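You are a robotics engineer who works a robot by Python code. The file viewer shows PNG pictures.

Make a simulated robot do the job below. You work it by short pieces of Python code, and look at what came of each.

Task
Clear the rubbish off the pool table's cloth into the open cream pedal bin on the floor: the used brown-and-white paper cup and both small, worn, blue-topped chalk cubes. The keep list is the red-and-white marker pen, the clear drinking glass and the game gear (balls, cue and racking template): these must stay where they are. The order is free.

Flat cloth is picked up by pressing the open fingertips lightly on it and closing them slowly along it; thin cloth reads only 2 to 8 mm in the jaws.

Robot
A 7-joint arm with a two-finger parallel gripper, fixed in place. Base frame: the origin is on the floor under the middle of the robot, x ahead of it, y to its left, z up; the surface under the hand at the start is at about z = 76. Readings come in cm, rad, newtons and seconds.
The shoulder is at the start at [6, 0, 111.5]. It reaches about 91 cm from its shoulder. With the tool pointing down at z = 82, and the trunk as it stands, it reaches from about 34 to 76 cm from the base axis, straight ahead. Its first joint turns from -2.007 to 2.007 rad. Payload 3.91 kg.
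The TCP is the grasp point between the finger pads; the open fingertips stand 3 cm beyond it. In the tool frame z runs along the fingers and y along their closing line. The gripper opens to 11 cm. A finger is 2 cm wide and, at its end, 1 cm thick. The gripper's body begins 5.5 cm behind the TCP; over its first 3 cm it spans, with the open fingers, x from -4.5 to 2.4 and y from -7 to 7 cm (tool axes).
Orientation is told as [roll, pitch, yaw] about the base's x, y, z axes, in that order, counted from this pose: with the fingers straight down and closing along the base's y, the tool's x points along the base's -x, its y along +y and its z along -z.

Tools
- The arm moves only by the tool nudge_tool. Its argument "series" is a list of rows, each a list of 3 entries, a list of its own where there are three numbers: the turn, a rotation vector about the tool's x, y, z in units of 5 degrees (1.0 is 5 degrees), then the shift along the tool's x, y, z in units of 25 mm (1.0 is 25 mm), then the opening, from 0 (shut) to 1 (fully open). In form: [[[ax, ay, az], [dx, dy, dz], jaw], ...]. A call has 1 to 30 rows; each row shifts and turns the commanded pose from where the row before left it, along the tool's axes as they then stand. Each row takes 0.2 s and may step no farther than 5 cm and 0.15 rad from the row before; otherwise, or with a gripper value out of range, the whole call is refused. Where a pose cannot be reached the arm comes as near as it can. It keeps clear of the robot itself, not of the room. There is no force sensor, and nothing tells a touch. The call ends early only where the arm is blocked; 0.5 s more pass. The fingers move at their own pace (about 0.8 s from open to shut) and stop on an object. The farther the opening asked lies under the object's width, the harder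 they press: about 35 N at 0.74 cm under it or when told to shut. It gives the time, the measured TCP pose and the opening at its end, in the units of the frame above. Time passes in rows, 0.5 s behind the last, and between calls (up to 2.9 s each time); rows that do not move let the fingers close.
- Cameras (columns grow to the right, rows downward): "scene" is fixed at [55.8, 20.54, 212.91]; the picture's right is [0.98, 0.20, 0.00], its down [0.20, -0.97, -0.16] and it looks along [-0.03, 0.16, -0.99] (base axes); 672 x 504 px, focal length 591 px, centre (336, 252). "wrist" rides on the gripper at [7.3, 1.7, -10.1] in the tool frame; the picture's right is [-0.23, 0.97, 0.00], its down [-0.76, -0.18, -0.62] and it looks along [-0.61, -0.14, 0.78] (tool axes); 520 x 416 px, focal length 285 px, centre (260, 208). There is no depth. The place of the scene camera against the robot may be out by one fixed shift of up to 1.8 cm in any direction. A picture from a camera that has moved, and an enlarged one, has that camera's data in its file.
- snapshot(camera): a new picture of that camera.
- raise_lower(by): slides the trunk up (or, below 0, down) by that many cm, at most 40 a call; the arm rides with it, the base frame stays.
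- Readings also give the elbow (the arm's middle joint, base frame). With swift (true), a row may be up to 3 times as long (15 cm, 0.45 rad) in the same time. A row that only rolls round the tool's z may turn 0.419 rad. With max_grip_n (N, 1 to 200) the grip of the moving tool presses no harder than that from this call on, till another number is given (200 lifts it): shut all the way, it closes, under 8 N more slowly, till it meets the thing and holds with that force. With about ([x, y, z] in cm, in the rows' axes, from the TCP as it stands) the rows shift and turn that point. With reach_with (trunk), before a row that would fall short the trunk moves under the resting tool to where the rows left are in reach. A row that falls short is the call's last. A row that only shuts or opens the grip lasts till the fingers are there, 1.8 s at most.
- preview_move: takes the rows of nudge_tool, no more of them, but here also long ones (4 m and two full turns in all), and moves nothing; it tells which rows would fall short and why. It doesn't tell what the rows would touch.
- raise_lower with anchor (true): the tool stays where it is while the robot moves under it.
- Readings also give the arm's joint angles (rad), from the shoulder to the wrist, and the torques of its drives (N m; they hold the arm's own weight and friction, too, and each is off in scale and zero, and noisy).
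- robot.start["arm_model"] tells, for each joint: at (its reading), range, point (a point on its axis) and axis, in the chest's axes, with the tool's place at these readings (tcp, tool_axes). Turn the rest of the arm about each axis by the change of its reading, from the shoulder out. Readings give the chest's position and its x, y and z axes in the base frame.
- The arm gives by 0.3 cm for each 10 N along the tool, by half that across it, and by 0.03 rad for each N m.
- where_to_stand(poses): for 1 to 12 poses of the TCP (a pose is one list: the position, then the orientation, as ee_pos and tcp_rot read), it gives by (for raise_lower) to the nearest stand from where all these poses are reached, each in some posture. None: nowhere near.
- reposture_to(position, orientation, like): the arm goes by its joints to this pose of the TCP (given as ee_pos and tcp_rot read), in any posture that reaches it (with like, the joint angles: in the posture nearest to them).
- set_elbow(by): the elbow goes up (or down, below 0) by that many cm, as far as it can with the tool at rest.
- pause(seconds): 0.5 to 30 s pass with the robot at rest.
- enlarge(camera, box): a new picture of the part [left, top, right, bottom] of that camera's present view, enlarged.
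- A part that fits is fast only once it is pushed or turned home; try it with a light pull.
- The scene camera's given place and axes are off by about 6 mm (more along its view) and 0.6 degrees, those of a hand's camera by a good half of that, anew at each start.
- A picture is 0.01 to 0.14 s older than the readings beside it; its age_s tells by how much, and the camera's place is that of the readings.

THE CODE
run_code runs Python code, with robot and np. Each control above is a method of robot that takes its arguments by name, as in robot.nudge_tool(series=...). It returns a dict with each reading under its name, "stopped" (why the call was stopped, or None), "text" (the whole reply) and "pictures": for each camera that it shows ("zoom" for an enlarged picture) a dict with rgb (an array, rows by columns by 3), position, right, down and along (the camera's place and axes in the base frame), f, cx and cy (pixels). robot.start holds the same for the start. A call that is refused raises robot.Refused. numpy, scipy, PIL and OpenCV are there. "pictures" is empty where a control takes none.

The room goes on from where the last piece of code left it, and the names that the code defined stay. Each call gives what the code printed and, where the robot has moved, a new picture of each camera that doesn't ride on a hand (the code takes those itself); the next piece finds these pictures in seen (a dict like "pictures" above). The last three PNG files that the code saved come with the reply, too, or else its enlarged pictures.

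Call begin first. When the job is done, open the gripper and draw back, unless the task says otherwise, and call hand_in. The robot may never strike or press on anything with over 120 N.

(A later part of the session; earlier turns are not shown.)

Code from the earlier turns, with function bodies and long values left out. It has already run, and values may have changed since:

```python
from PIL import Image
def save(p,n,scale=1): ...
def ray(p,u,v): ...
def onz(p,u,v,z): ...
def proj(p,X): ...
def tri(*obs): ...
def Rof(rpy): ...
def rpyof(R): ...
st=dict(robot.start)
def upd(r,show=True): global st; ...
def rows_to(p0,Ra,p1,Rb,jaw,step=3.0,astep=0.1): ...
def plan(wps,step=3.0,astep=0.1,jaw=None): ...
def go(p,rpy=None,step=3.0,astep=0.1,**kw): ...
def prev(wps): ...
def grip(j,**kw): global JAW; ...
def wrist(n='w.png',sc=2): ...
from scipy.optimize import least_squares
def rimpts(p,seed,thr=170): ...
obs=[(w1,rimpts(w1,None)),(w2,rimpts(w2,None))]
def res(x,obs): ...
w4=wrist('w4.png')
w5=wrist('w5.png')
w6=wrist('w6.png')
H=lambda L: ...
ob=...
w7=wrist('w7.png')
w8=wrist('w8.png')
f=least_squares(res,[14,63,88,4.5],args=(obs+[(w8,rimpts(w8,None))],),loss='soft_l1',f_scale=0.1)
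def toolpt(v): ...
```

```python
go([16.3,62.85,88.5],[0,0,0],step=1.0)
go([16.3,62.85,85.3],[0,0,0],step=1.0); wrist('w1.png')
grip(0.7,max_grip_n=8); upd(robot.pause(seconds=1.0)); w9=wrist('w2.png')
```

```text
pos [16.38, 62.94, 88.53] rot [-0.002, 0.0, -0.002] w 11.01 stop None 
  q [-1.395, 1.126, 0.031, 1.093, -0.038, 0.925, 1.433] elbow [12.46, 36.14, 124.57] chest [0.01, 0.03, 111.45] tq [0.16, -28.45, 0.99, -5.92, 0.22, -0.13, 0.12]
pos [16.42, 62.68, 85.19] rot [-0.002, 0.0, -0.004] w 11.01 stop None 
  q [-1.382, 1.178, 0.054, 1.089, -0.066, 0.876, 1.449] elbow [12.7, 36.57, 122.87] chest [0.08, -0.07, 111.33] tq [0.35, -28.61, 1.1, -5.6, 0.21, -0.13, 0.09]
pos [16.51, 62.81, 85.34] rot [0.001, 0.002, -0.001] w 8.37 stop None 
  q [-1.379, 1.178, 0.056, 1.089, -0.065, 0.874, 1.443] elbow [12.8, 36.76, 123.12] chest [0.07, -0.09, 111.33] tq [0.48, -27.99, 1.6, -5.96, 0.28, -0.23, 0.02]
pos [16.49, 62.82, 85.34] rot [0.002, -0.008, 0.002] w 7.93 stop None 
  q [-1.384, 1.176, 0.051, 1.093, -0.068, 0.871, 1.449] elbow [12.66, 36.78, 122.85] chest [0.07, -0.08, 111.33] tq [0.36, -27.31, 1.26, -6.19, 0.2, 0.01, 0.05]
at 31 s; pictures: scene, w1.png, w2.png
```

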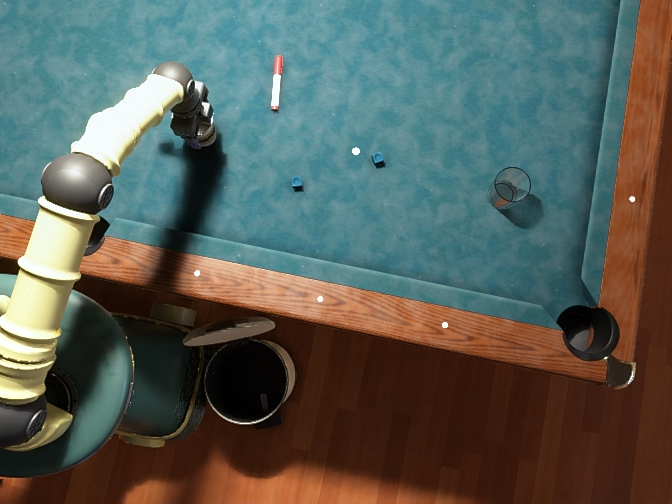

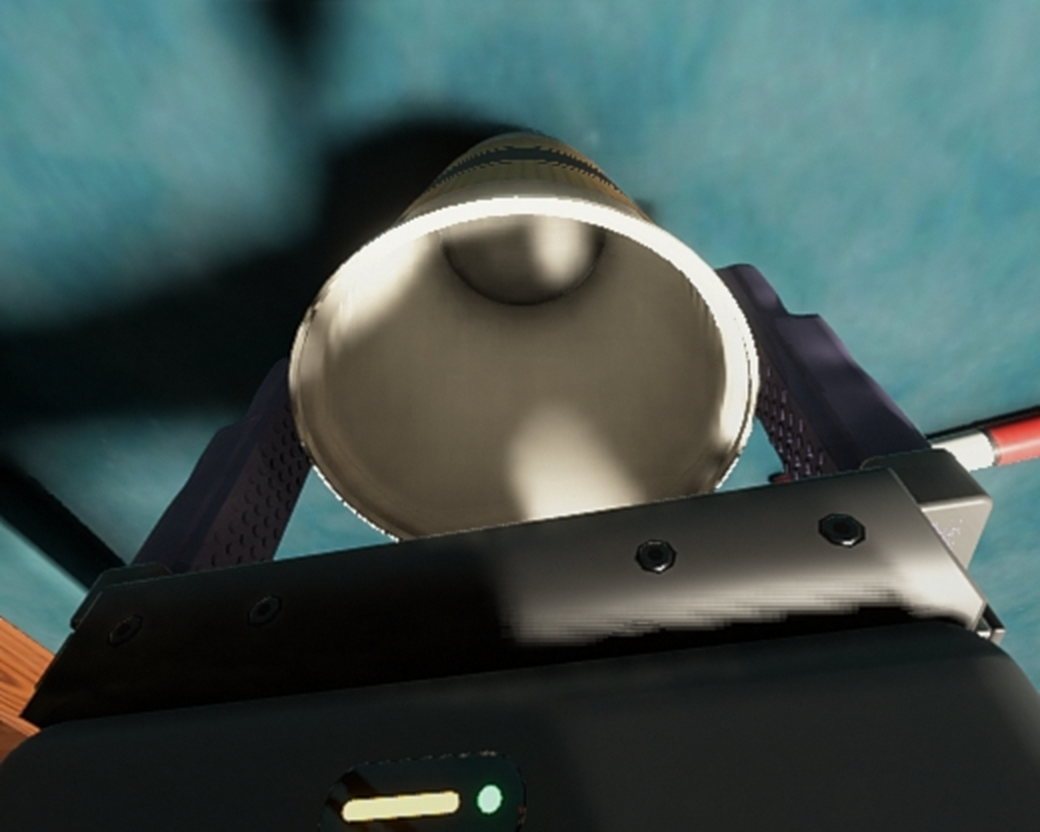

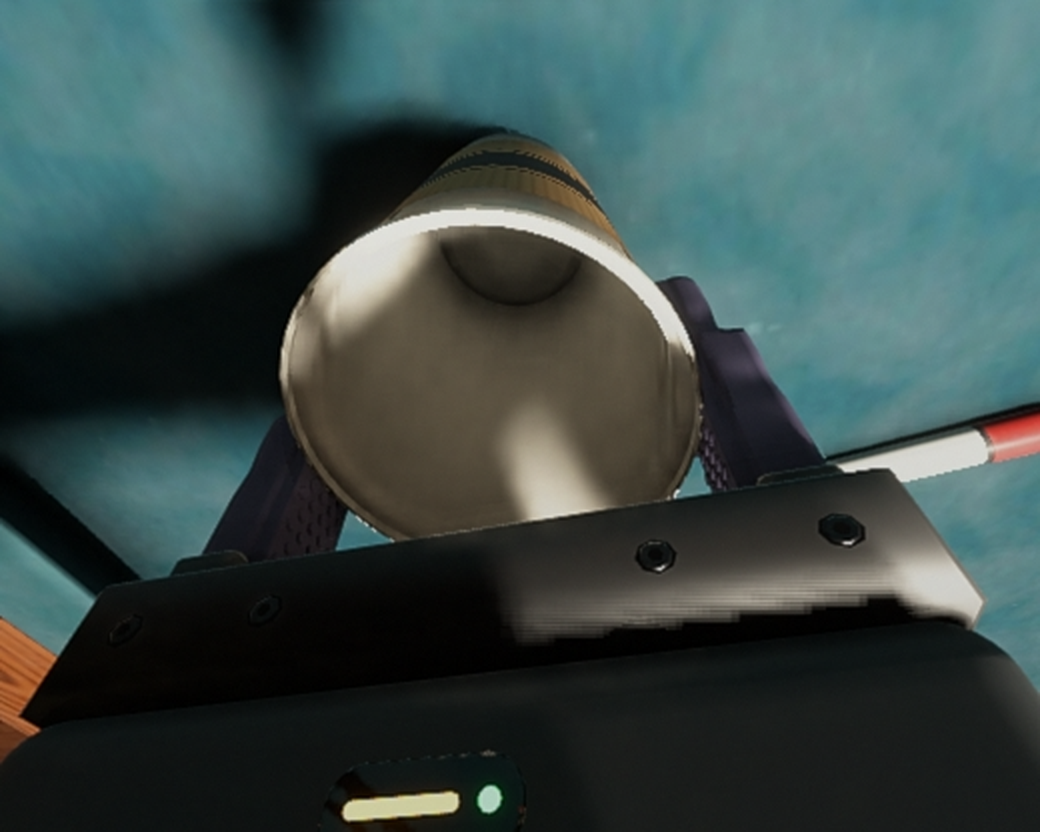

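```python
go([16.4,62.8,88.3],[0,0,0],step=0.75); wrist('w1.png')
z=robot.enlarge(camera='scene',box=[150,80,260,170]); save(z['pictures']['zoom'],'z.png')
```

```text
pos [16.28, 62.8, 88.34] rot [0.0, 0.0, 0.001] w 7.82 stop None 
  q [-1.381, 1.124, 0.056, 1.107, -0.061, 0.915, 1.443] elbow [12.78, 35.91, 125.18] chest [0.07, -0.08, 111.33] tq [0.09, -27.76, 1.24, -6.12, 0.22, 0.01, 0.13]
at 32 s; pictures: scene, w1.png, z.png
```

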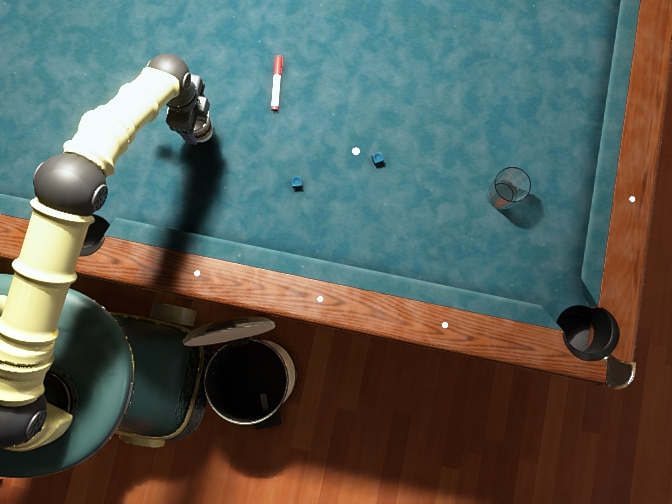

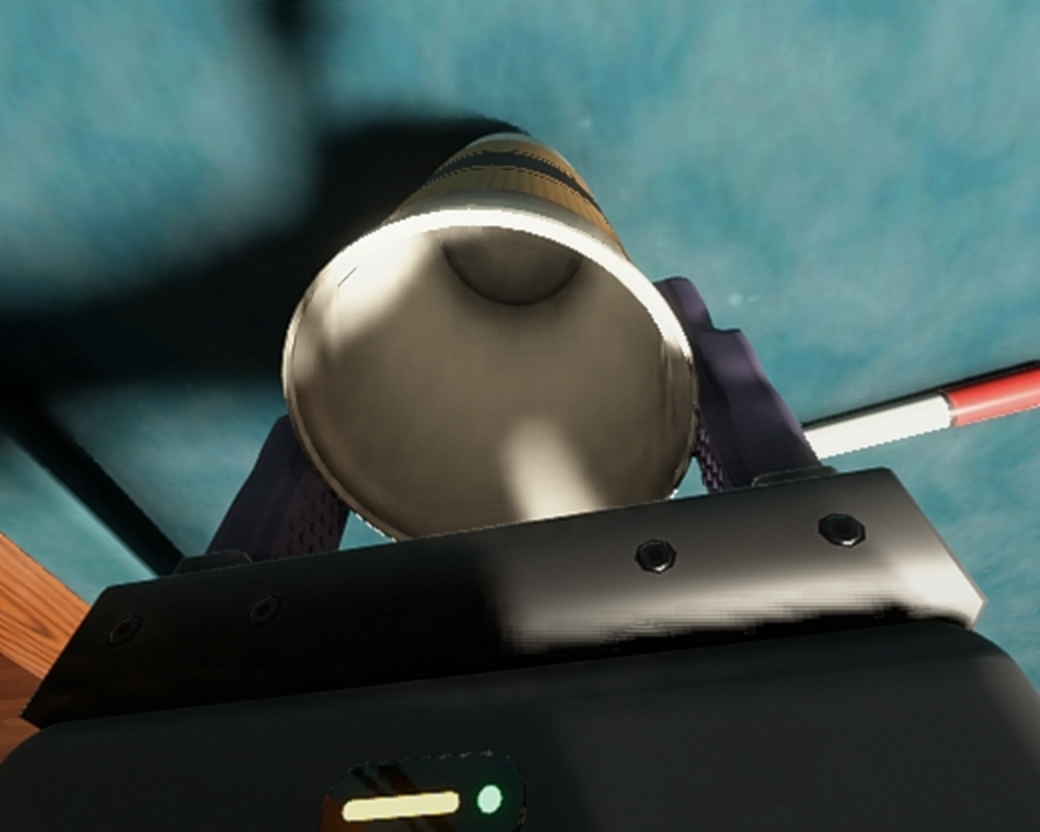

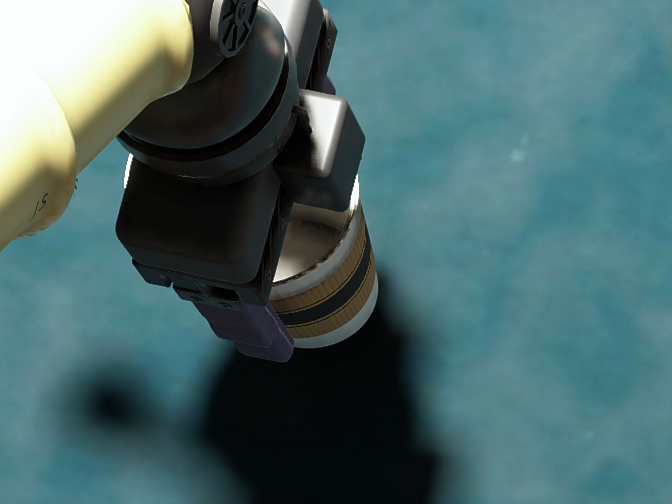

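```python
go([17,61,101],[0,0,0],step=2)
go([40,35,102],[0,0,0],step=2.5)
go([44,3,100],[0,0,0],step=2.5); wrist('w1.png')
prev([([38,3,70],[0,0,0]),([34.5,4.5,56],[0,0,0]),([34.5,4.5,43],[0,0,0])])
```

```text
pos [17.2, 61.11, 101.02] rot [0.0, 0.002, 0.001] w 7.72 stop None 
  q [-1.358, 0.899, 0.059, 1.159, -0.049, 1.086, 1.419] elbow [12.73, 32.13, 133.01] chest [0.08, -0.07, 111.32] tq [0.65, -25.85, 1.26, -6.69, 0.21, 0.06, 0.04]
pos [39.64, 34.6, 101.82] rot [0.0, 0.002, 0.001] w 7.72 stop None 
  q [-0.756, 0.571, 0.058, 1.81, -0.042, 0.764, 0.836] elbow [23.57, 16.66, 142.21] chest [0.07, -0.06, 111.33] tq [0.3, -20.49, 0.68, -5.96, 0.07, 0.1, 0.1]
pos [44.26, 3.34, 100.01] rot [0.0, 0.002, 0.001] w 7.72 stop None 
  q [-0.054, 0.417, 0.038, 2.189, -0.028, 0.539, 0.113] elbow [25.18, 1.34, 145.7] chest [0.08, -0.07, 111.33] tq [0.07, -16.27, 0.64, -4.9, 0.11, 0.01, 0.08]
every row is in reach
at 40 s; pictures: scene, w1.png
```

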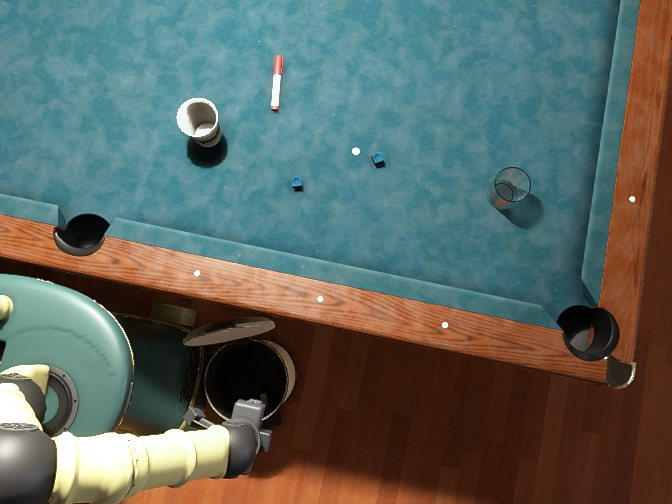

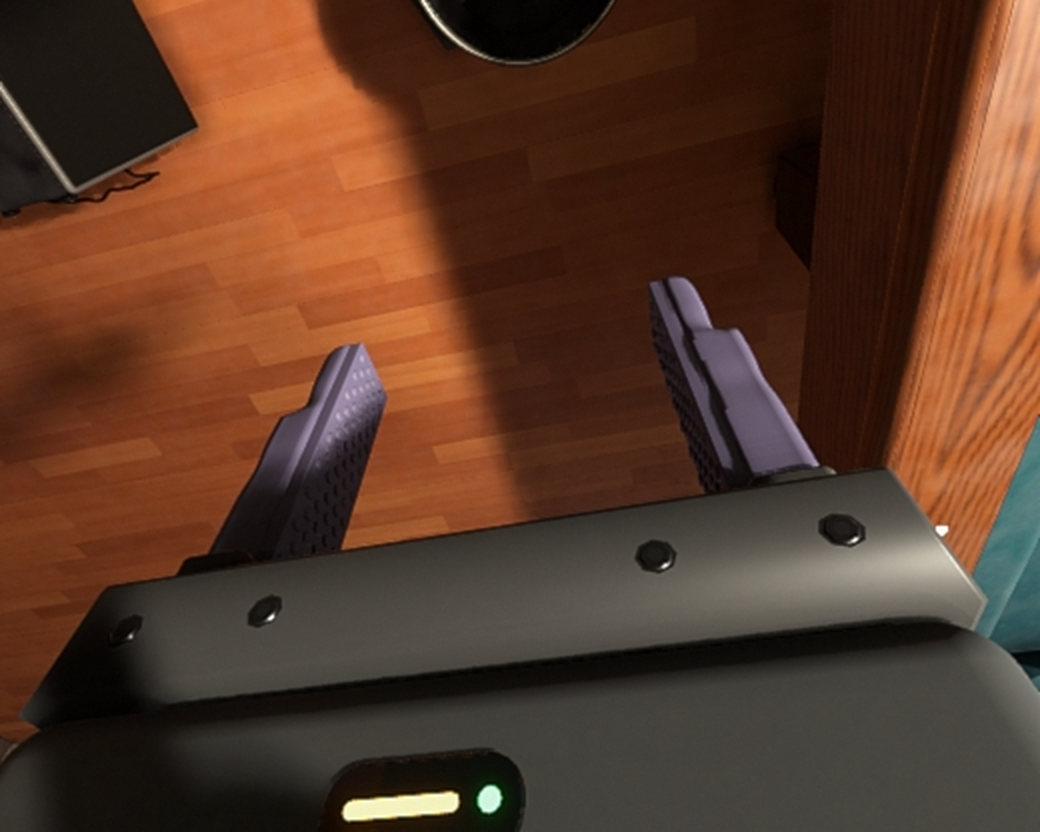

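```python
z=robot.enlarge(camera='scene',box=[160,85,240,165]); save(z['pictures']['zoom'],'z.png')
JAW=1.0
go([40,35,102],[0,0,0])
go([8,61,100],[0,0,0]); wa=wrist('w1.png')
go([17.3,62.8,96],[0,0,0]); wb=wrist('w2.png')
```

```text
pos [39.9, 34.95, 101.94] rot [-0.001, -0.005, -0.002] w 11.0 stop None 
  q [-0.768, 0.571, 0.047, 1.798, -0.045, 0.773, 0.841] elbow [23.23, 16.94, 142.16] chest [0.08, -0.08, 111.33] tq [0.76, -21.08, 1.43, -5.64, 0.27, -0.12, 0.02]
pos [8.06, 60.96, 99.98] rot [-0.004, 0.002, -0.001] w 11.0 stop None 
  q [-1.501, 0.887, 0.072, 1.223, -0.063, 1.04, 1.581] elbow [8.02, 32.59, 132.93] chest [0.09, 0.05, 111.52] tq [0.56, -26.38, 1.24, -6.31, 0.25, -0.11, 0.01]
pos [17.41, 62.86, 96.22] rot [0.004, -0.001, -0.002] w 11.0 stop None 
  q [-1.36, 1.011, 0.07, 1.086, -0.07, 1.044, 1.433] elbow [12.85, 34.33, 129.25] chest [0.08, 0.08, 111.51] tq [0.01, -28.31, 1.07, -6.32, 0.13, -0.18, 0.11]
at 47 s; pictures: scene, z.png, w1.png, w2.png
```

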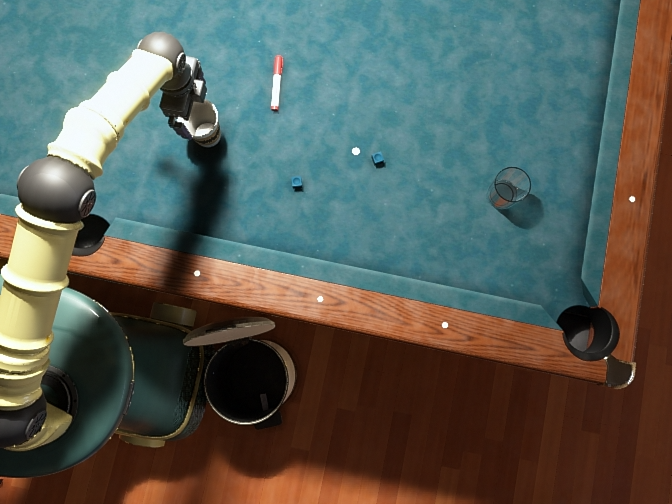

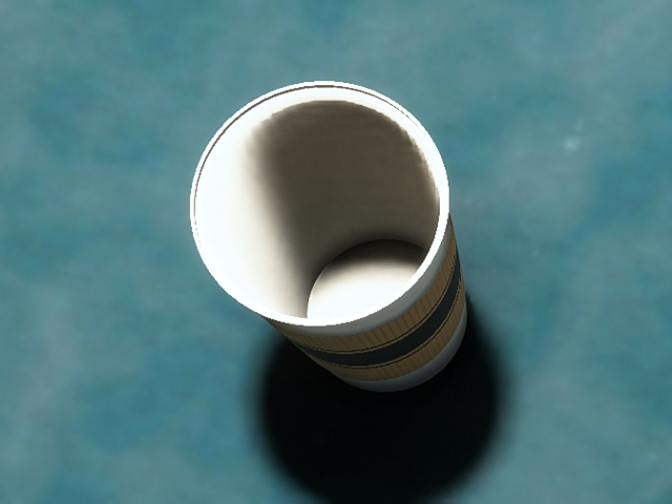

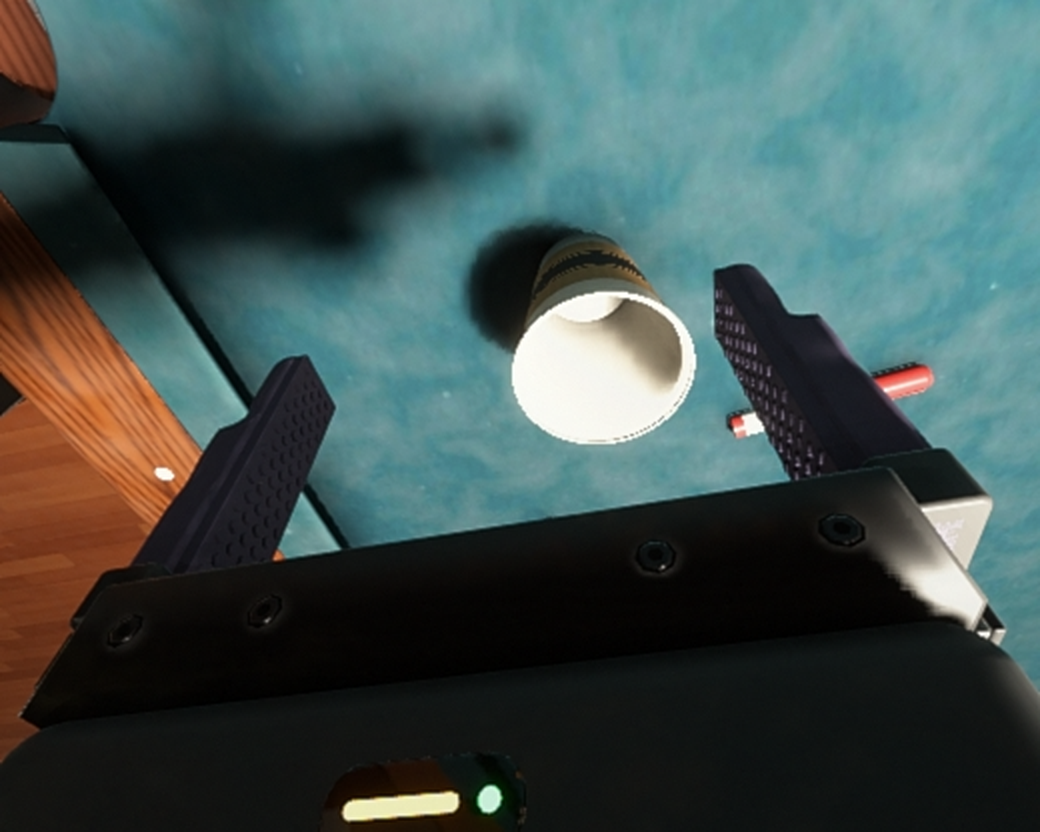

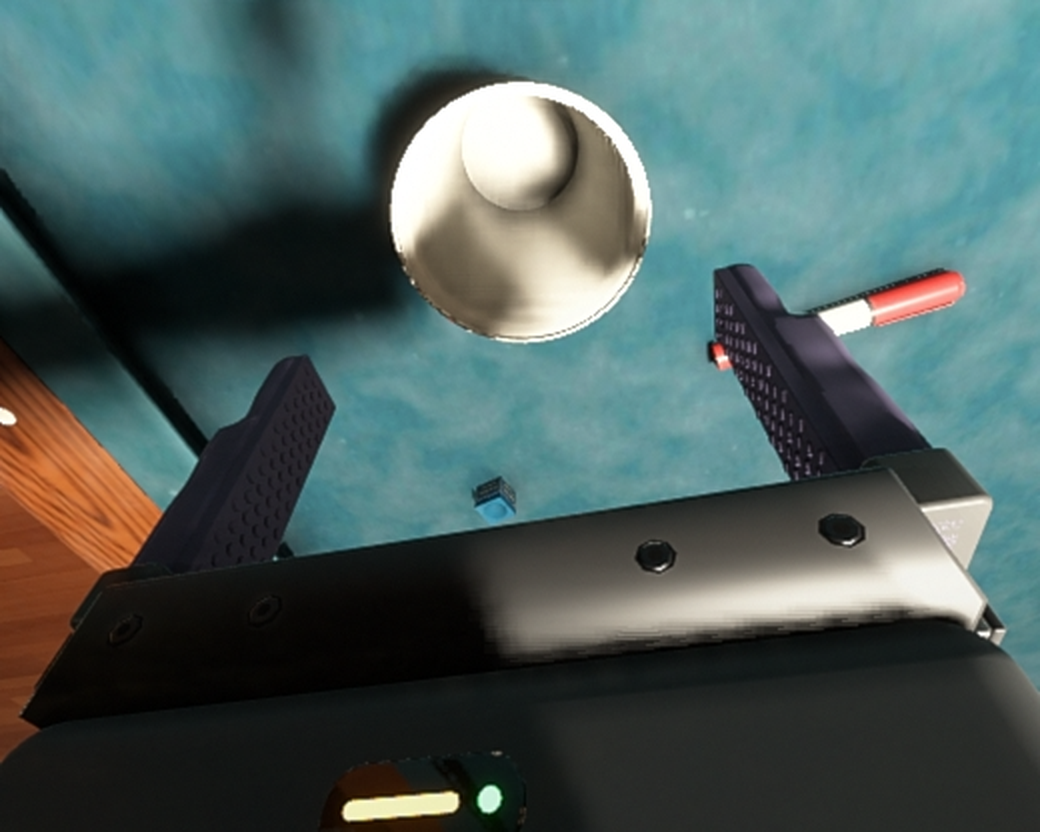

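```python
obs2=[(wa,rimpts(wa,None)),(wb,rimpts(wb,None))]
f=least_squares(res,[17,63,86.6,4.5],args=(obs2,),loss='soft_l1',f_scale=0.1); print(f.x,np.std(f.fun)); C=f.x
JAW=0.36
T=np.array([C[0],C[1]-4.25,85.9]); rr=[0.12,0,0]; zt=Rof(rr)[:,2]
go(T-zt*6,rr,step=1.5); wc=wrist('w1.png')
f=least_squares(res,[17,63,86.6,4.5],args=(obs2+[(wc,rimpts(wc,None))],),loss='soft_l1',f_scale=0.1); print(f.x,np.std(f.fun))
```

```text
[17.5  62.88 86.46  4.56] 0.05359471487643286
pos [17.5, 57.74, 91.77] rot [0.121, 0.004, 0.001] w 8.92 stop None 
  q [-1.316, 0.902, 0.082, 1.508, -0.061, 0.614, 1.41] elbow [13.94, 31.41, 132.74] chest [0.11, 0.08, 111.51] tq [-0.43, -25.72, 1.25, -5.48, 0.16, -0.34, 0.12]
[17.18 62.89 86.81  4.44] 0.09822079283771169
at 49 s; pictures: scene, w1.png
```

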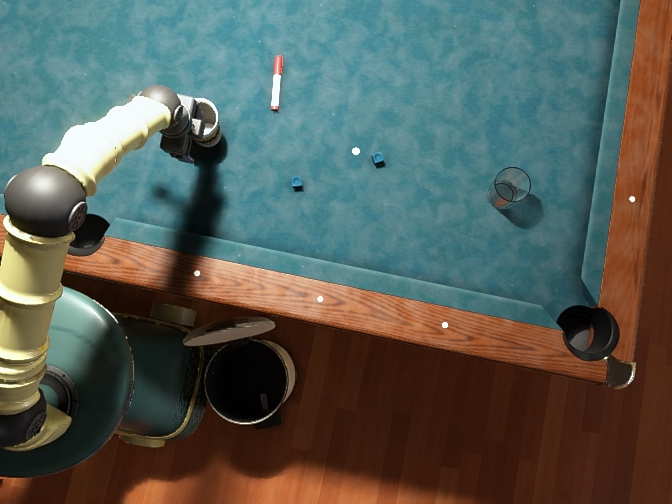

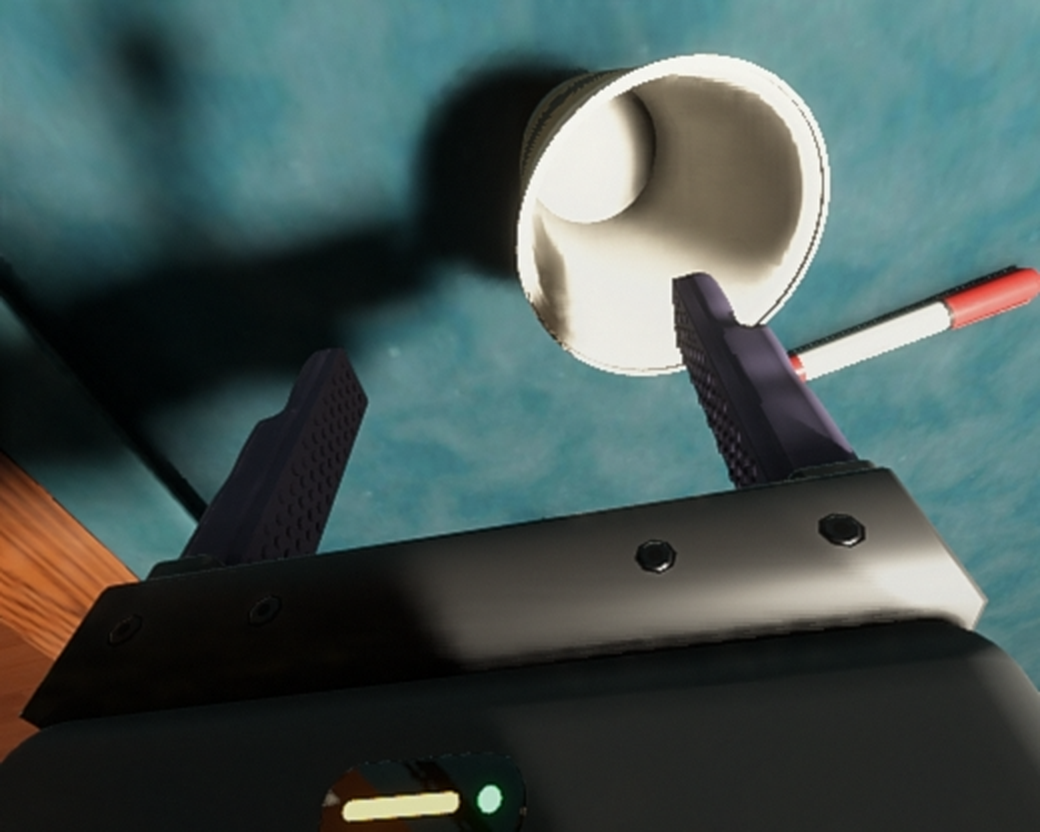

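```python
grip(0.36,max_grip_n=20); upd(robot.pause(seconds=0.5))
T=np.array([17.35,62.89-4.25,85.9])
go(T-zt*3,rr,step=1.0)
go(T,rr,step=1.0); wd=wrist('w1.png')
```

```text
pos [17.46, 57.73, 91.8] rot [0.115, 0.002, 0.001] w 3.99 stop None 
  q [-1.318, 0.904, 0.079, 1.501, -0.061, 0.627, 1.412] elbow [14.03, 32.19, 132.3] chest [0.08, 0.07, 111.51] tq [0.88, -25.3, 1.51, -5.96, 0.24, -0.16, 0.04]
pos [17.46, 57.76, 91.8] rot [0.115, 0.002, 0.001] w 3.99 stop None 
  q [-1.319, 0.904, 0.079, 1.499, -0.061, 0.627, 1.412] elbow [14.03, 32.19, 132.3] chest [0.08, 0.07, 111.51] tq [0.5, -25.04, 1.38, -5.56, 0.2, -0.22, 0.08]
pos [17.4, 58.3, 88.82] rot [0.123, 0.004, 0.0] w 3.99 stop None 
  q [-1.323, 0.965, 0.077, 1.48, -0.061, 0.579, 1.412] elbow [14.29, 33.0, 130.62] chest [0.08, 0.05, 111.52] tq [0.68, -25.69, 1.4, -5.36, 0.23, -0.3, 0.03]
pos [17.2, 58.74, 85.86] rot [0.125, -0.003, -0.001] w 3.99 stop None 
  q [-1.337, 1.026, 0.063, 1.456, -0.063, 0.538, 1.419] elbow [13.92, 34.14, 128.3] chest [0.09, 0.08, 111.52] tq [0.16, -26.43, 1.23, -5.12, 0.2, -0.22, 0.07]
at 54 s; pictures: scene, w1.png
```

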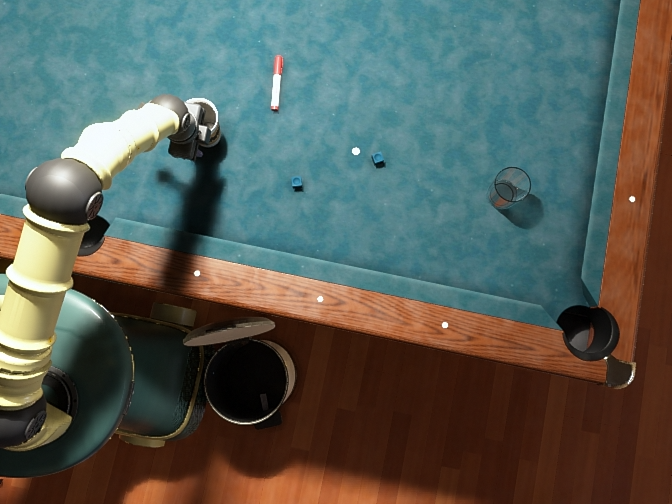

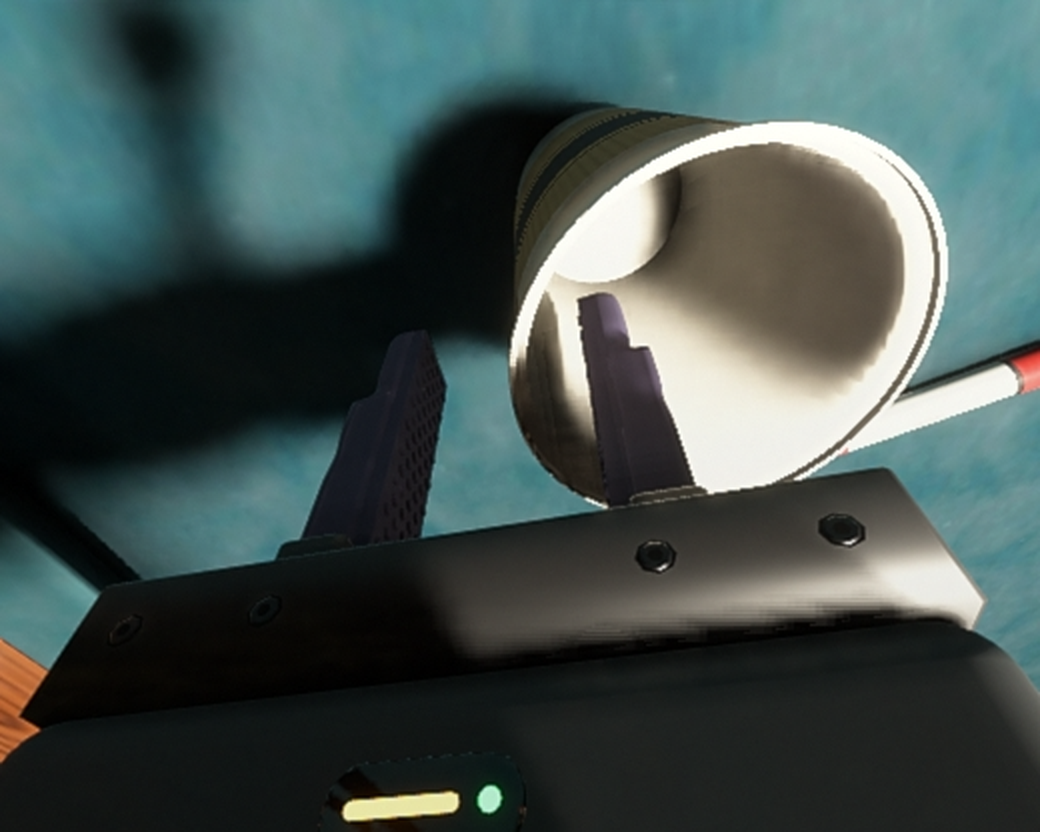

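```python
grip(0.15); grip(0.0); upd(robot.pause(seconds=0.7)); wrist('w1.png')
p=np.array(st['ee_pos'])
go(p+[0,0,2],rr,step=0.7); wrist('w2.png')
upd(robot.pause(seconds=4)); wrist('w3.png')
```

```text
pos [17.16, 58.72, 85.88] rot [0.124, -0.003, 0.0] w 1.66 stop None 
  q [-1.339, 1.025, 0.063, 1.457, -0.063, 0.538, 1.419] elbow [13.92, 34.14, 128.3] chest [0.09, 0.07, 111.51] tq [0.29, -25.91, 1.24, -5.28, 0.2, -0.2, 0.05]
pos [17.13, 58.77, 85.88] rot [0.127, -0.012, 0.0] w 0.41 stop None 
  q [-1.344, 1.023, 0.058, 1.461, -0.065, 0.534, 1.424] elbow [13.81, 34.39, 128.84] chest [0.07, 0.04, 111.52] tq [0.8, -24.81, 1.09, -4.61, 0.22, -0.14, 0.05]
pos [17.13, 58.77, 85.88] rot [0.127, -0.012, 0.0] w 0.41 stop None 
  q [-1.344, 1.023, 0.058, 1.461, -0.065, 0.534, 1.424] elbow [13.81, 34.39, 128.84] chest [0.07, 0.04, 111.51] tq [0.55, -24.46, 1.06, -4.76, 0.17, -0.19, 0.1]
pos [17.29, 58.69, 87.78] rot [0.117, 0.003, 0.001] w 0.41 stop None 
  q [-1.33, 0.991, 0.07, 1.454, -0.056, 0.585, 1.41] elbow [14.03, 33.61, 130.07] chest [0.09, 0.08, 111.51] tq [0.41, -25.79, 1.49, -5.32, 0.2, -0.33, 0.1]
pos [17.24, 58.72, 87.78] rot [0.115, 0.003, 0.0] w 0.41 stop None 
  q [-1.332, 0.991, 0.07, 1.456, -0.056, 0.583, 1.412] elbow [13.79, 33.42, 129.29] chest [0.08, 0.07, 111.51] tq [0.31, -26.47, 1.26, -5.41, 0.2, -0.24, 0.1]
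at 63 s; pictures: scene, w1.png, w2.png, w3.png
```

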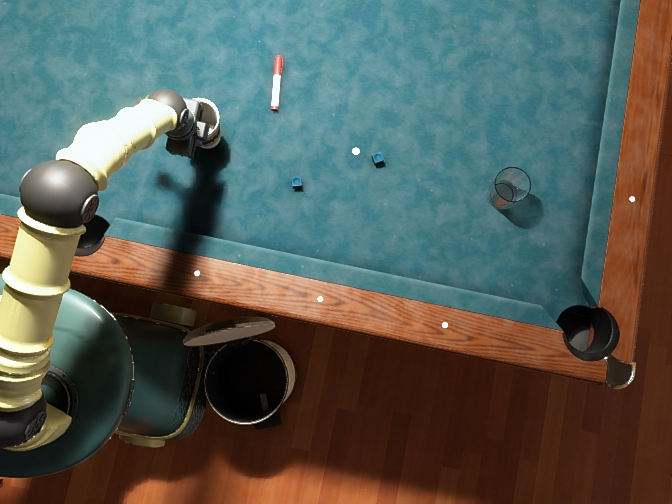

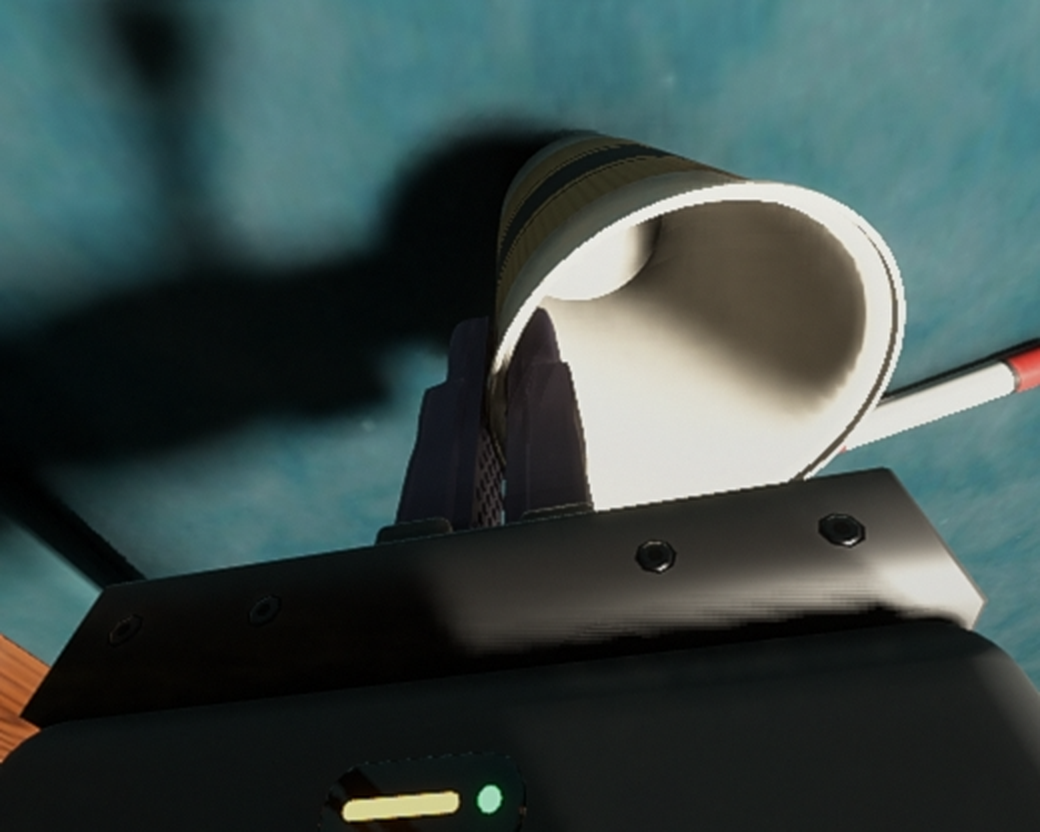

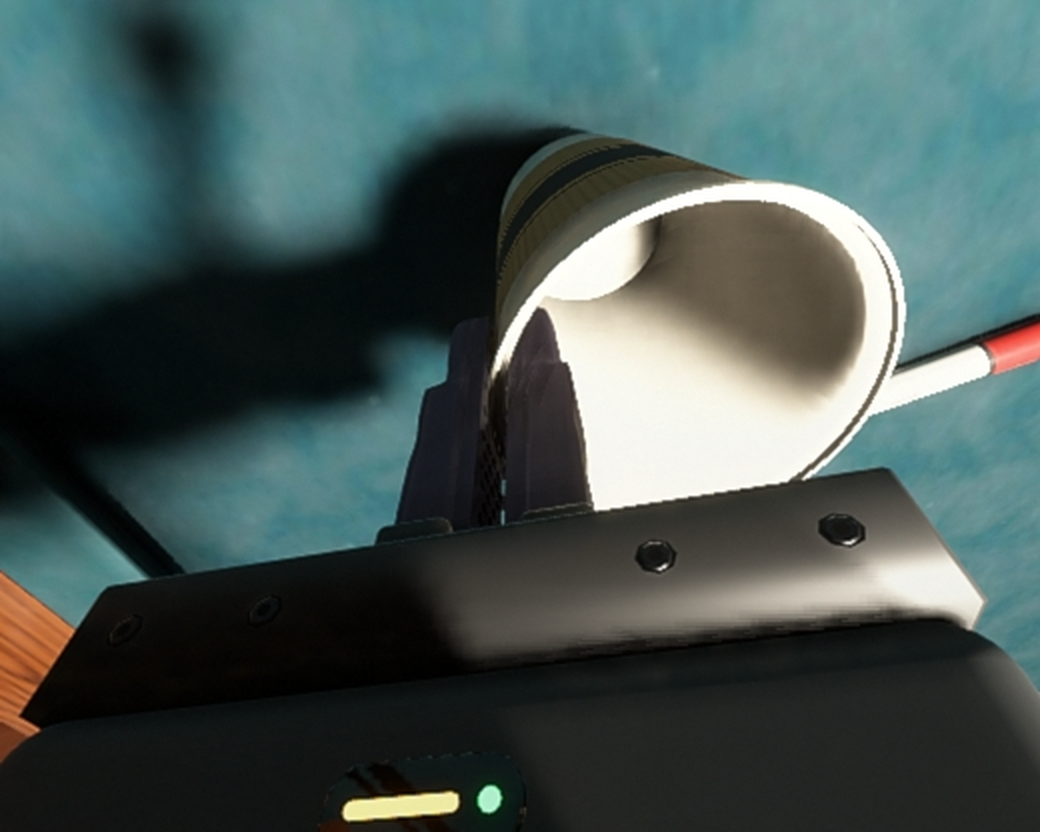

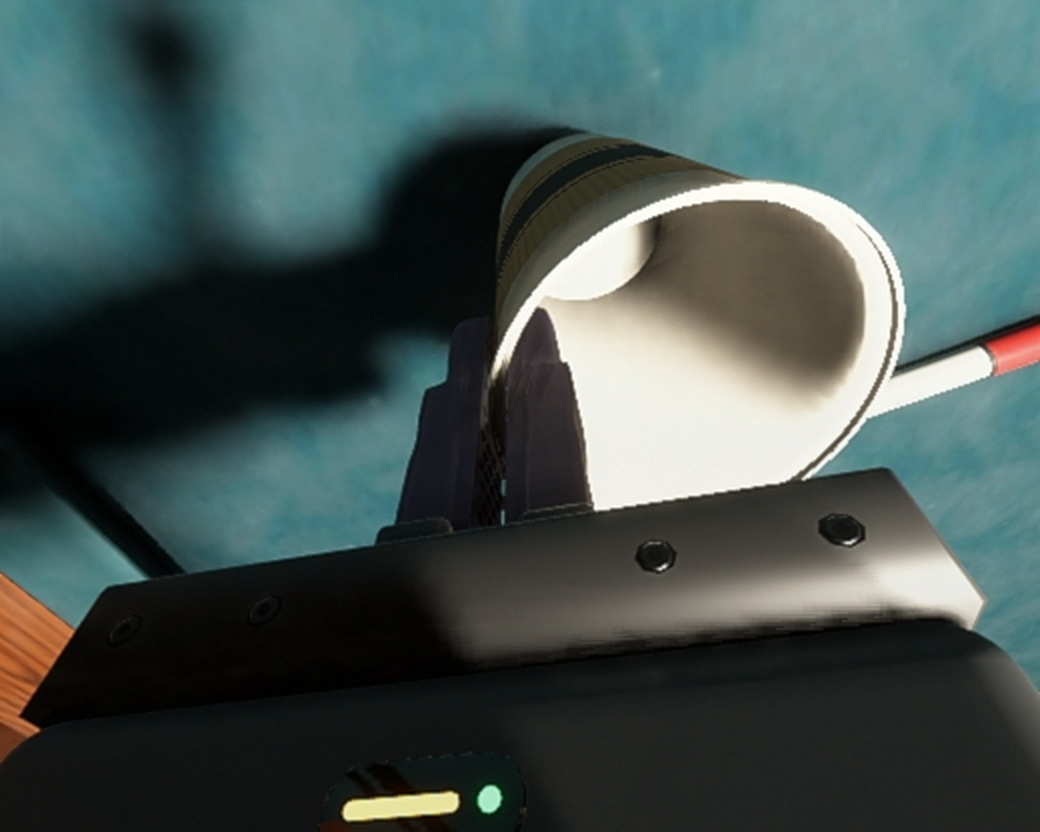

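```python
for P in ([17.3,58,100],[39,33,101],[44,-1,98]):
    r=go(P,rr,step=2.2)
    if r['width']<0.25 or r['stopped']: print('CHECK');break
wrist('w1.png')
prev([([38,-1,70],rr),([34.3,0.5,56],rr),([34.3,0.5,42],rr)])
```

```text
pos [17.43, 58.04, 100.0] rot [0.115, 0.003, 0.0] w 0.41 stop None 
  q [-1.323, 0.778, 0.077, 1.454, -0.038, 0.799, 1.398] elbow [13.17, 28.87, 136.61] chest [0.09, 0.08, 111.51] tq [0.73, -24.24, 1.33, -6.45, 0.2, -0.24, 0.06]
pos [39.04, 32.56, 101.03] rot [0.124, 0.001, 0.0] w 0.41 stop None 
  q [-0.592, 0.522, 0.192, 1.955, -0.005, 0.586, 0.757] elbow [24.34, 13.27, 143.17] chest [0.05, 0.11, 111.4] tq [0.36, -19.44, 1.3, -5.31, 0.15, -0.11, 0.13]
pos [44.13, -0.56, 98.04] rot [0.124, 0.001, 0.0] w 0.41 stop None 
  q [0.291, 0.478, 0.258, 2.208, 0.016, 0.48, -0.075] elbow [26.55, -5.22, 144.19] chest [0.05, 0.11, 111.4] tq [0.31, -17.53, 1.33, -4.08, 0.18, -0.1, 0.1]
every row is in reach
at 72 s; pictures: scene, w1.png
```

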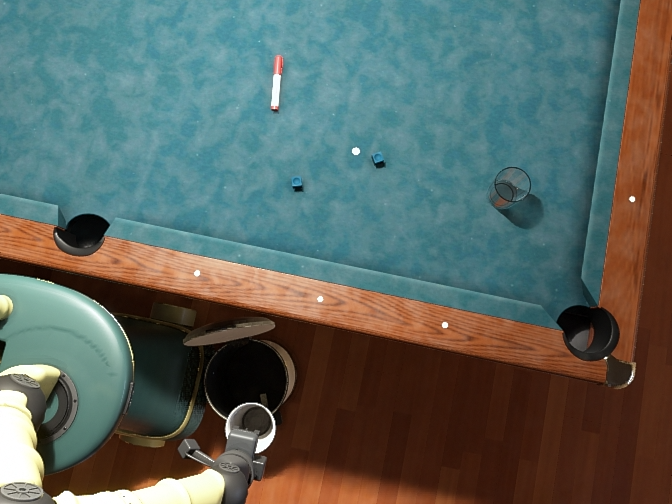

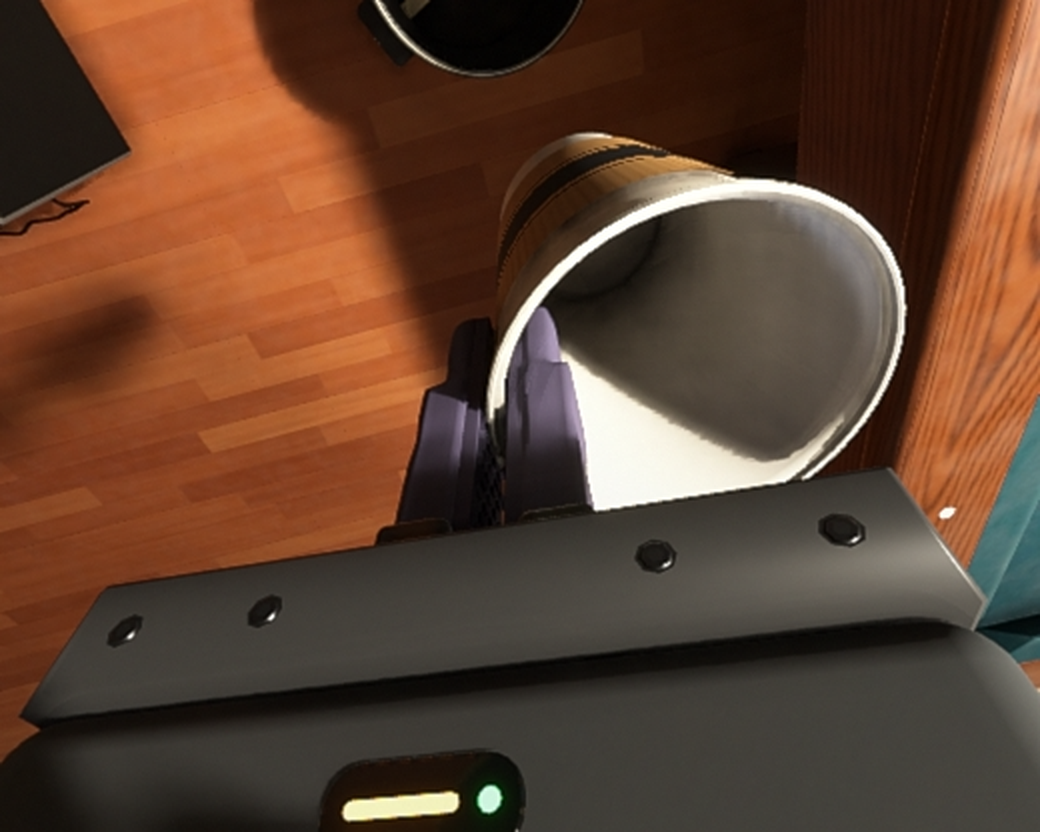

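```python
go([39,-1,72],rr,step=2.5)
go([34.3,0.8,53],rr,step=2); we=wrist('w1.png')
z=robot.enlarge(camera='scene',box=[130,300,350,465]); zz=z['pictures']['zoom']; Image.fromarray(((zz['rgb']/255.)**0.55*255).astype(np.uint8)).save('g.png')
for zt_ in (43,42,41,40): prev([([34.3,0.8,zt_],rr)])
```

```text
pos [38.77, -1.4, 71.83] rot [0.116, 0.0, 0.002] w 0.41 stop None 
  q [0.213, 1.171, 0.108, 2.231, -0.061, -0.239, -0.113] elbow [42.66, -7.65, 122.84] chest [0.05, 0.07, 111.41] tq [0.4, -21.77, 1.8, 0.79, 0.13, -0.05, 0.09]
pos [34.22, 1.14, 53.02] rot [0.122, 0.002, -0.001] w 0.41 stop None 
  q [0.166, 1.693, 0.093, 1.892, -0.068, -0.422, -0.115] elbow [43.88, -6.0, 103.07] chest [0.07, 0.1, 111.4] tq [-0.03, -20.65, 2.19, 1.61, 0.08, 0.07, 0.03]
every row is in reach
every row is in reach
every row is in reach
would fall short: row 3 (row 3: the arm would meet the robot's body; short by 1.4 cm and 0.0 rad; the last pose is in reach with the trunk moved by -5.0 cm; with reach_with the robot looks for a place from which the rows are in reach)
at 77 s; pictures: scene, w1.png, g.png
```

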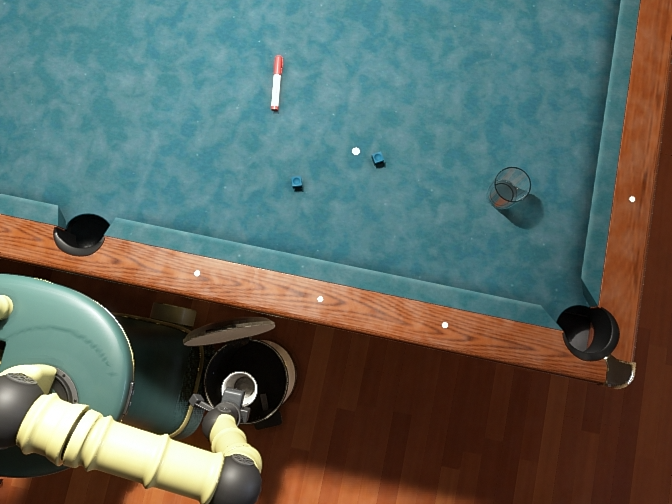

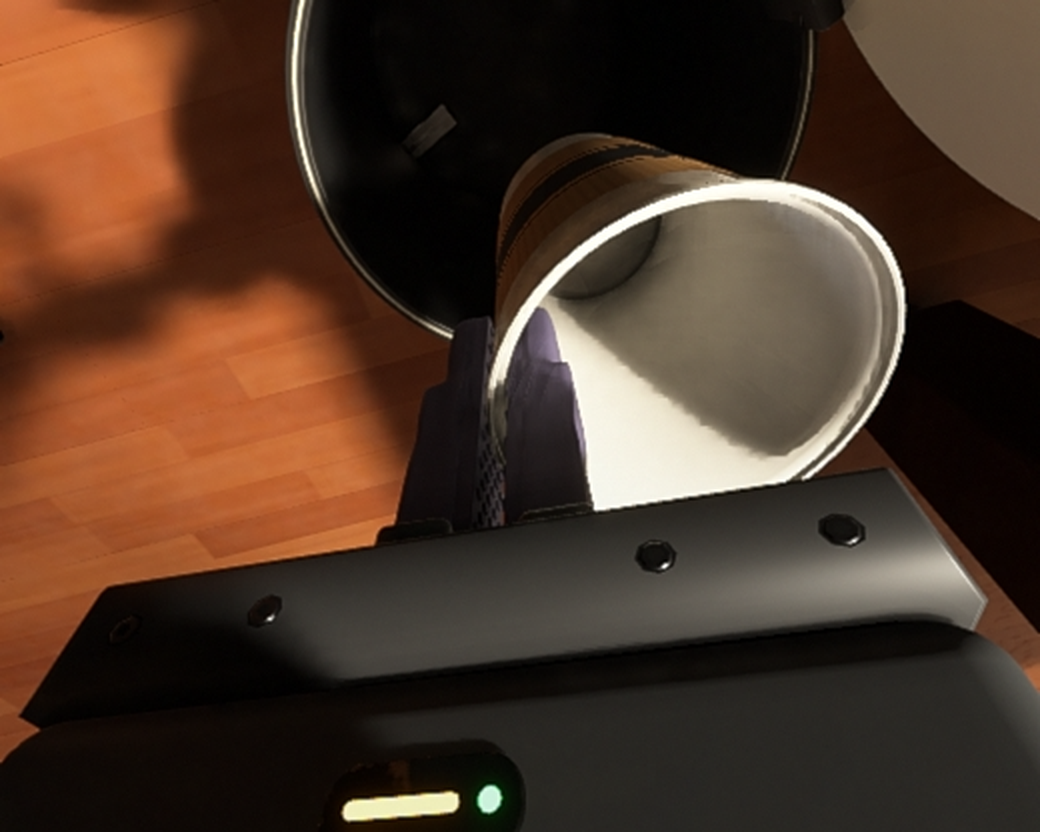

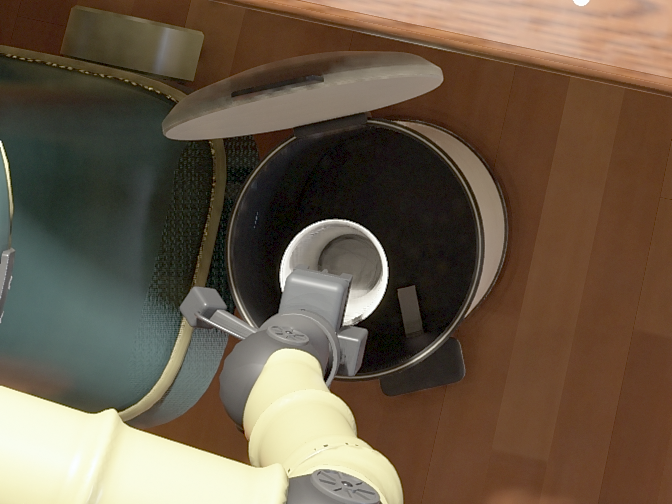

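```python
go([34.0,1.0,43.5],rr,step=1.5)
upd(robot.raise_lower(by=-8)); wrist('w1.png')
z=robot.enlarge(camera='scene',box=[130,300,350,465]); zz=z['pictures']['zoom']; Image.fromarray(((zz['rgb']/255.)**0.55*255).astype(np.uint8)).save('g.png')
```

```text
pos [34.39, 1.01, 43.42] rot [0.116, -0.004, 0.001] w 0.41 stop None 
  q [0.164, 1.932, 0.093, 1.557, -0.089, -0.332, -0.115] elbow [40.45, -4.97, 94.12] chest [0.07, 0.1, 111.4] tq [-0.11, -20.4, 1.38, 1.61, 0.2, -0.11, 0.11]
pos [34.4, 0.89, 35.47] rot [0.116, -0.004, 0.001] w 0.41 stop None 
  q [0.164, 1.93, 0.091, 1.557, -0.094, -0.33, -0.11] elbow [40.64, -5.43, 86.41] chest [-0.03, -0.11, 103.38] tq [0.51, -19.37, 1.78, 1.07, 0.07, 0.03, 0.09]
at 80 s; pictures: scene, w1.png, g.png
```

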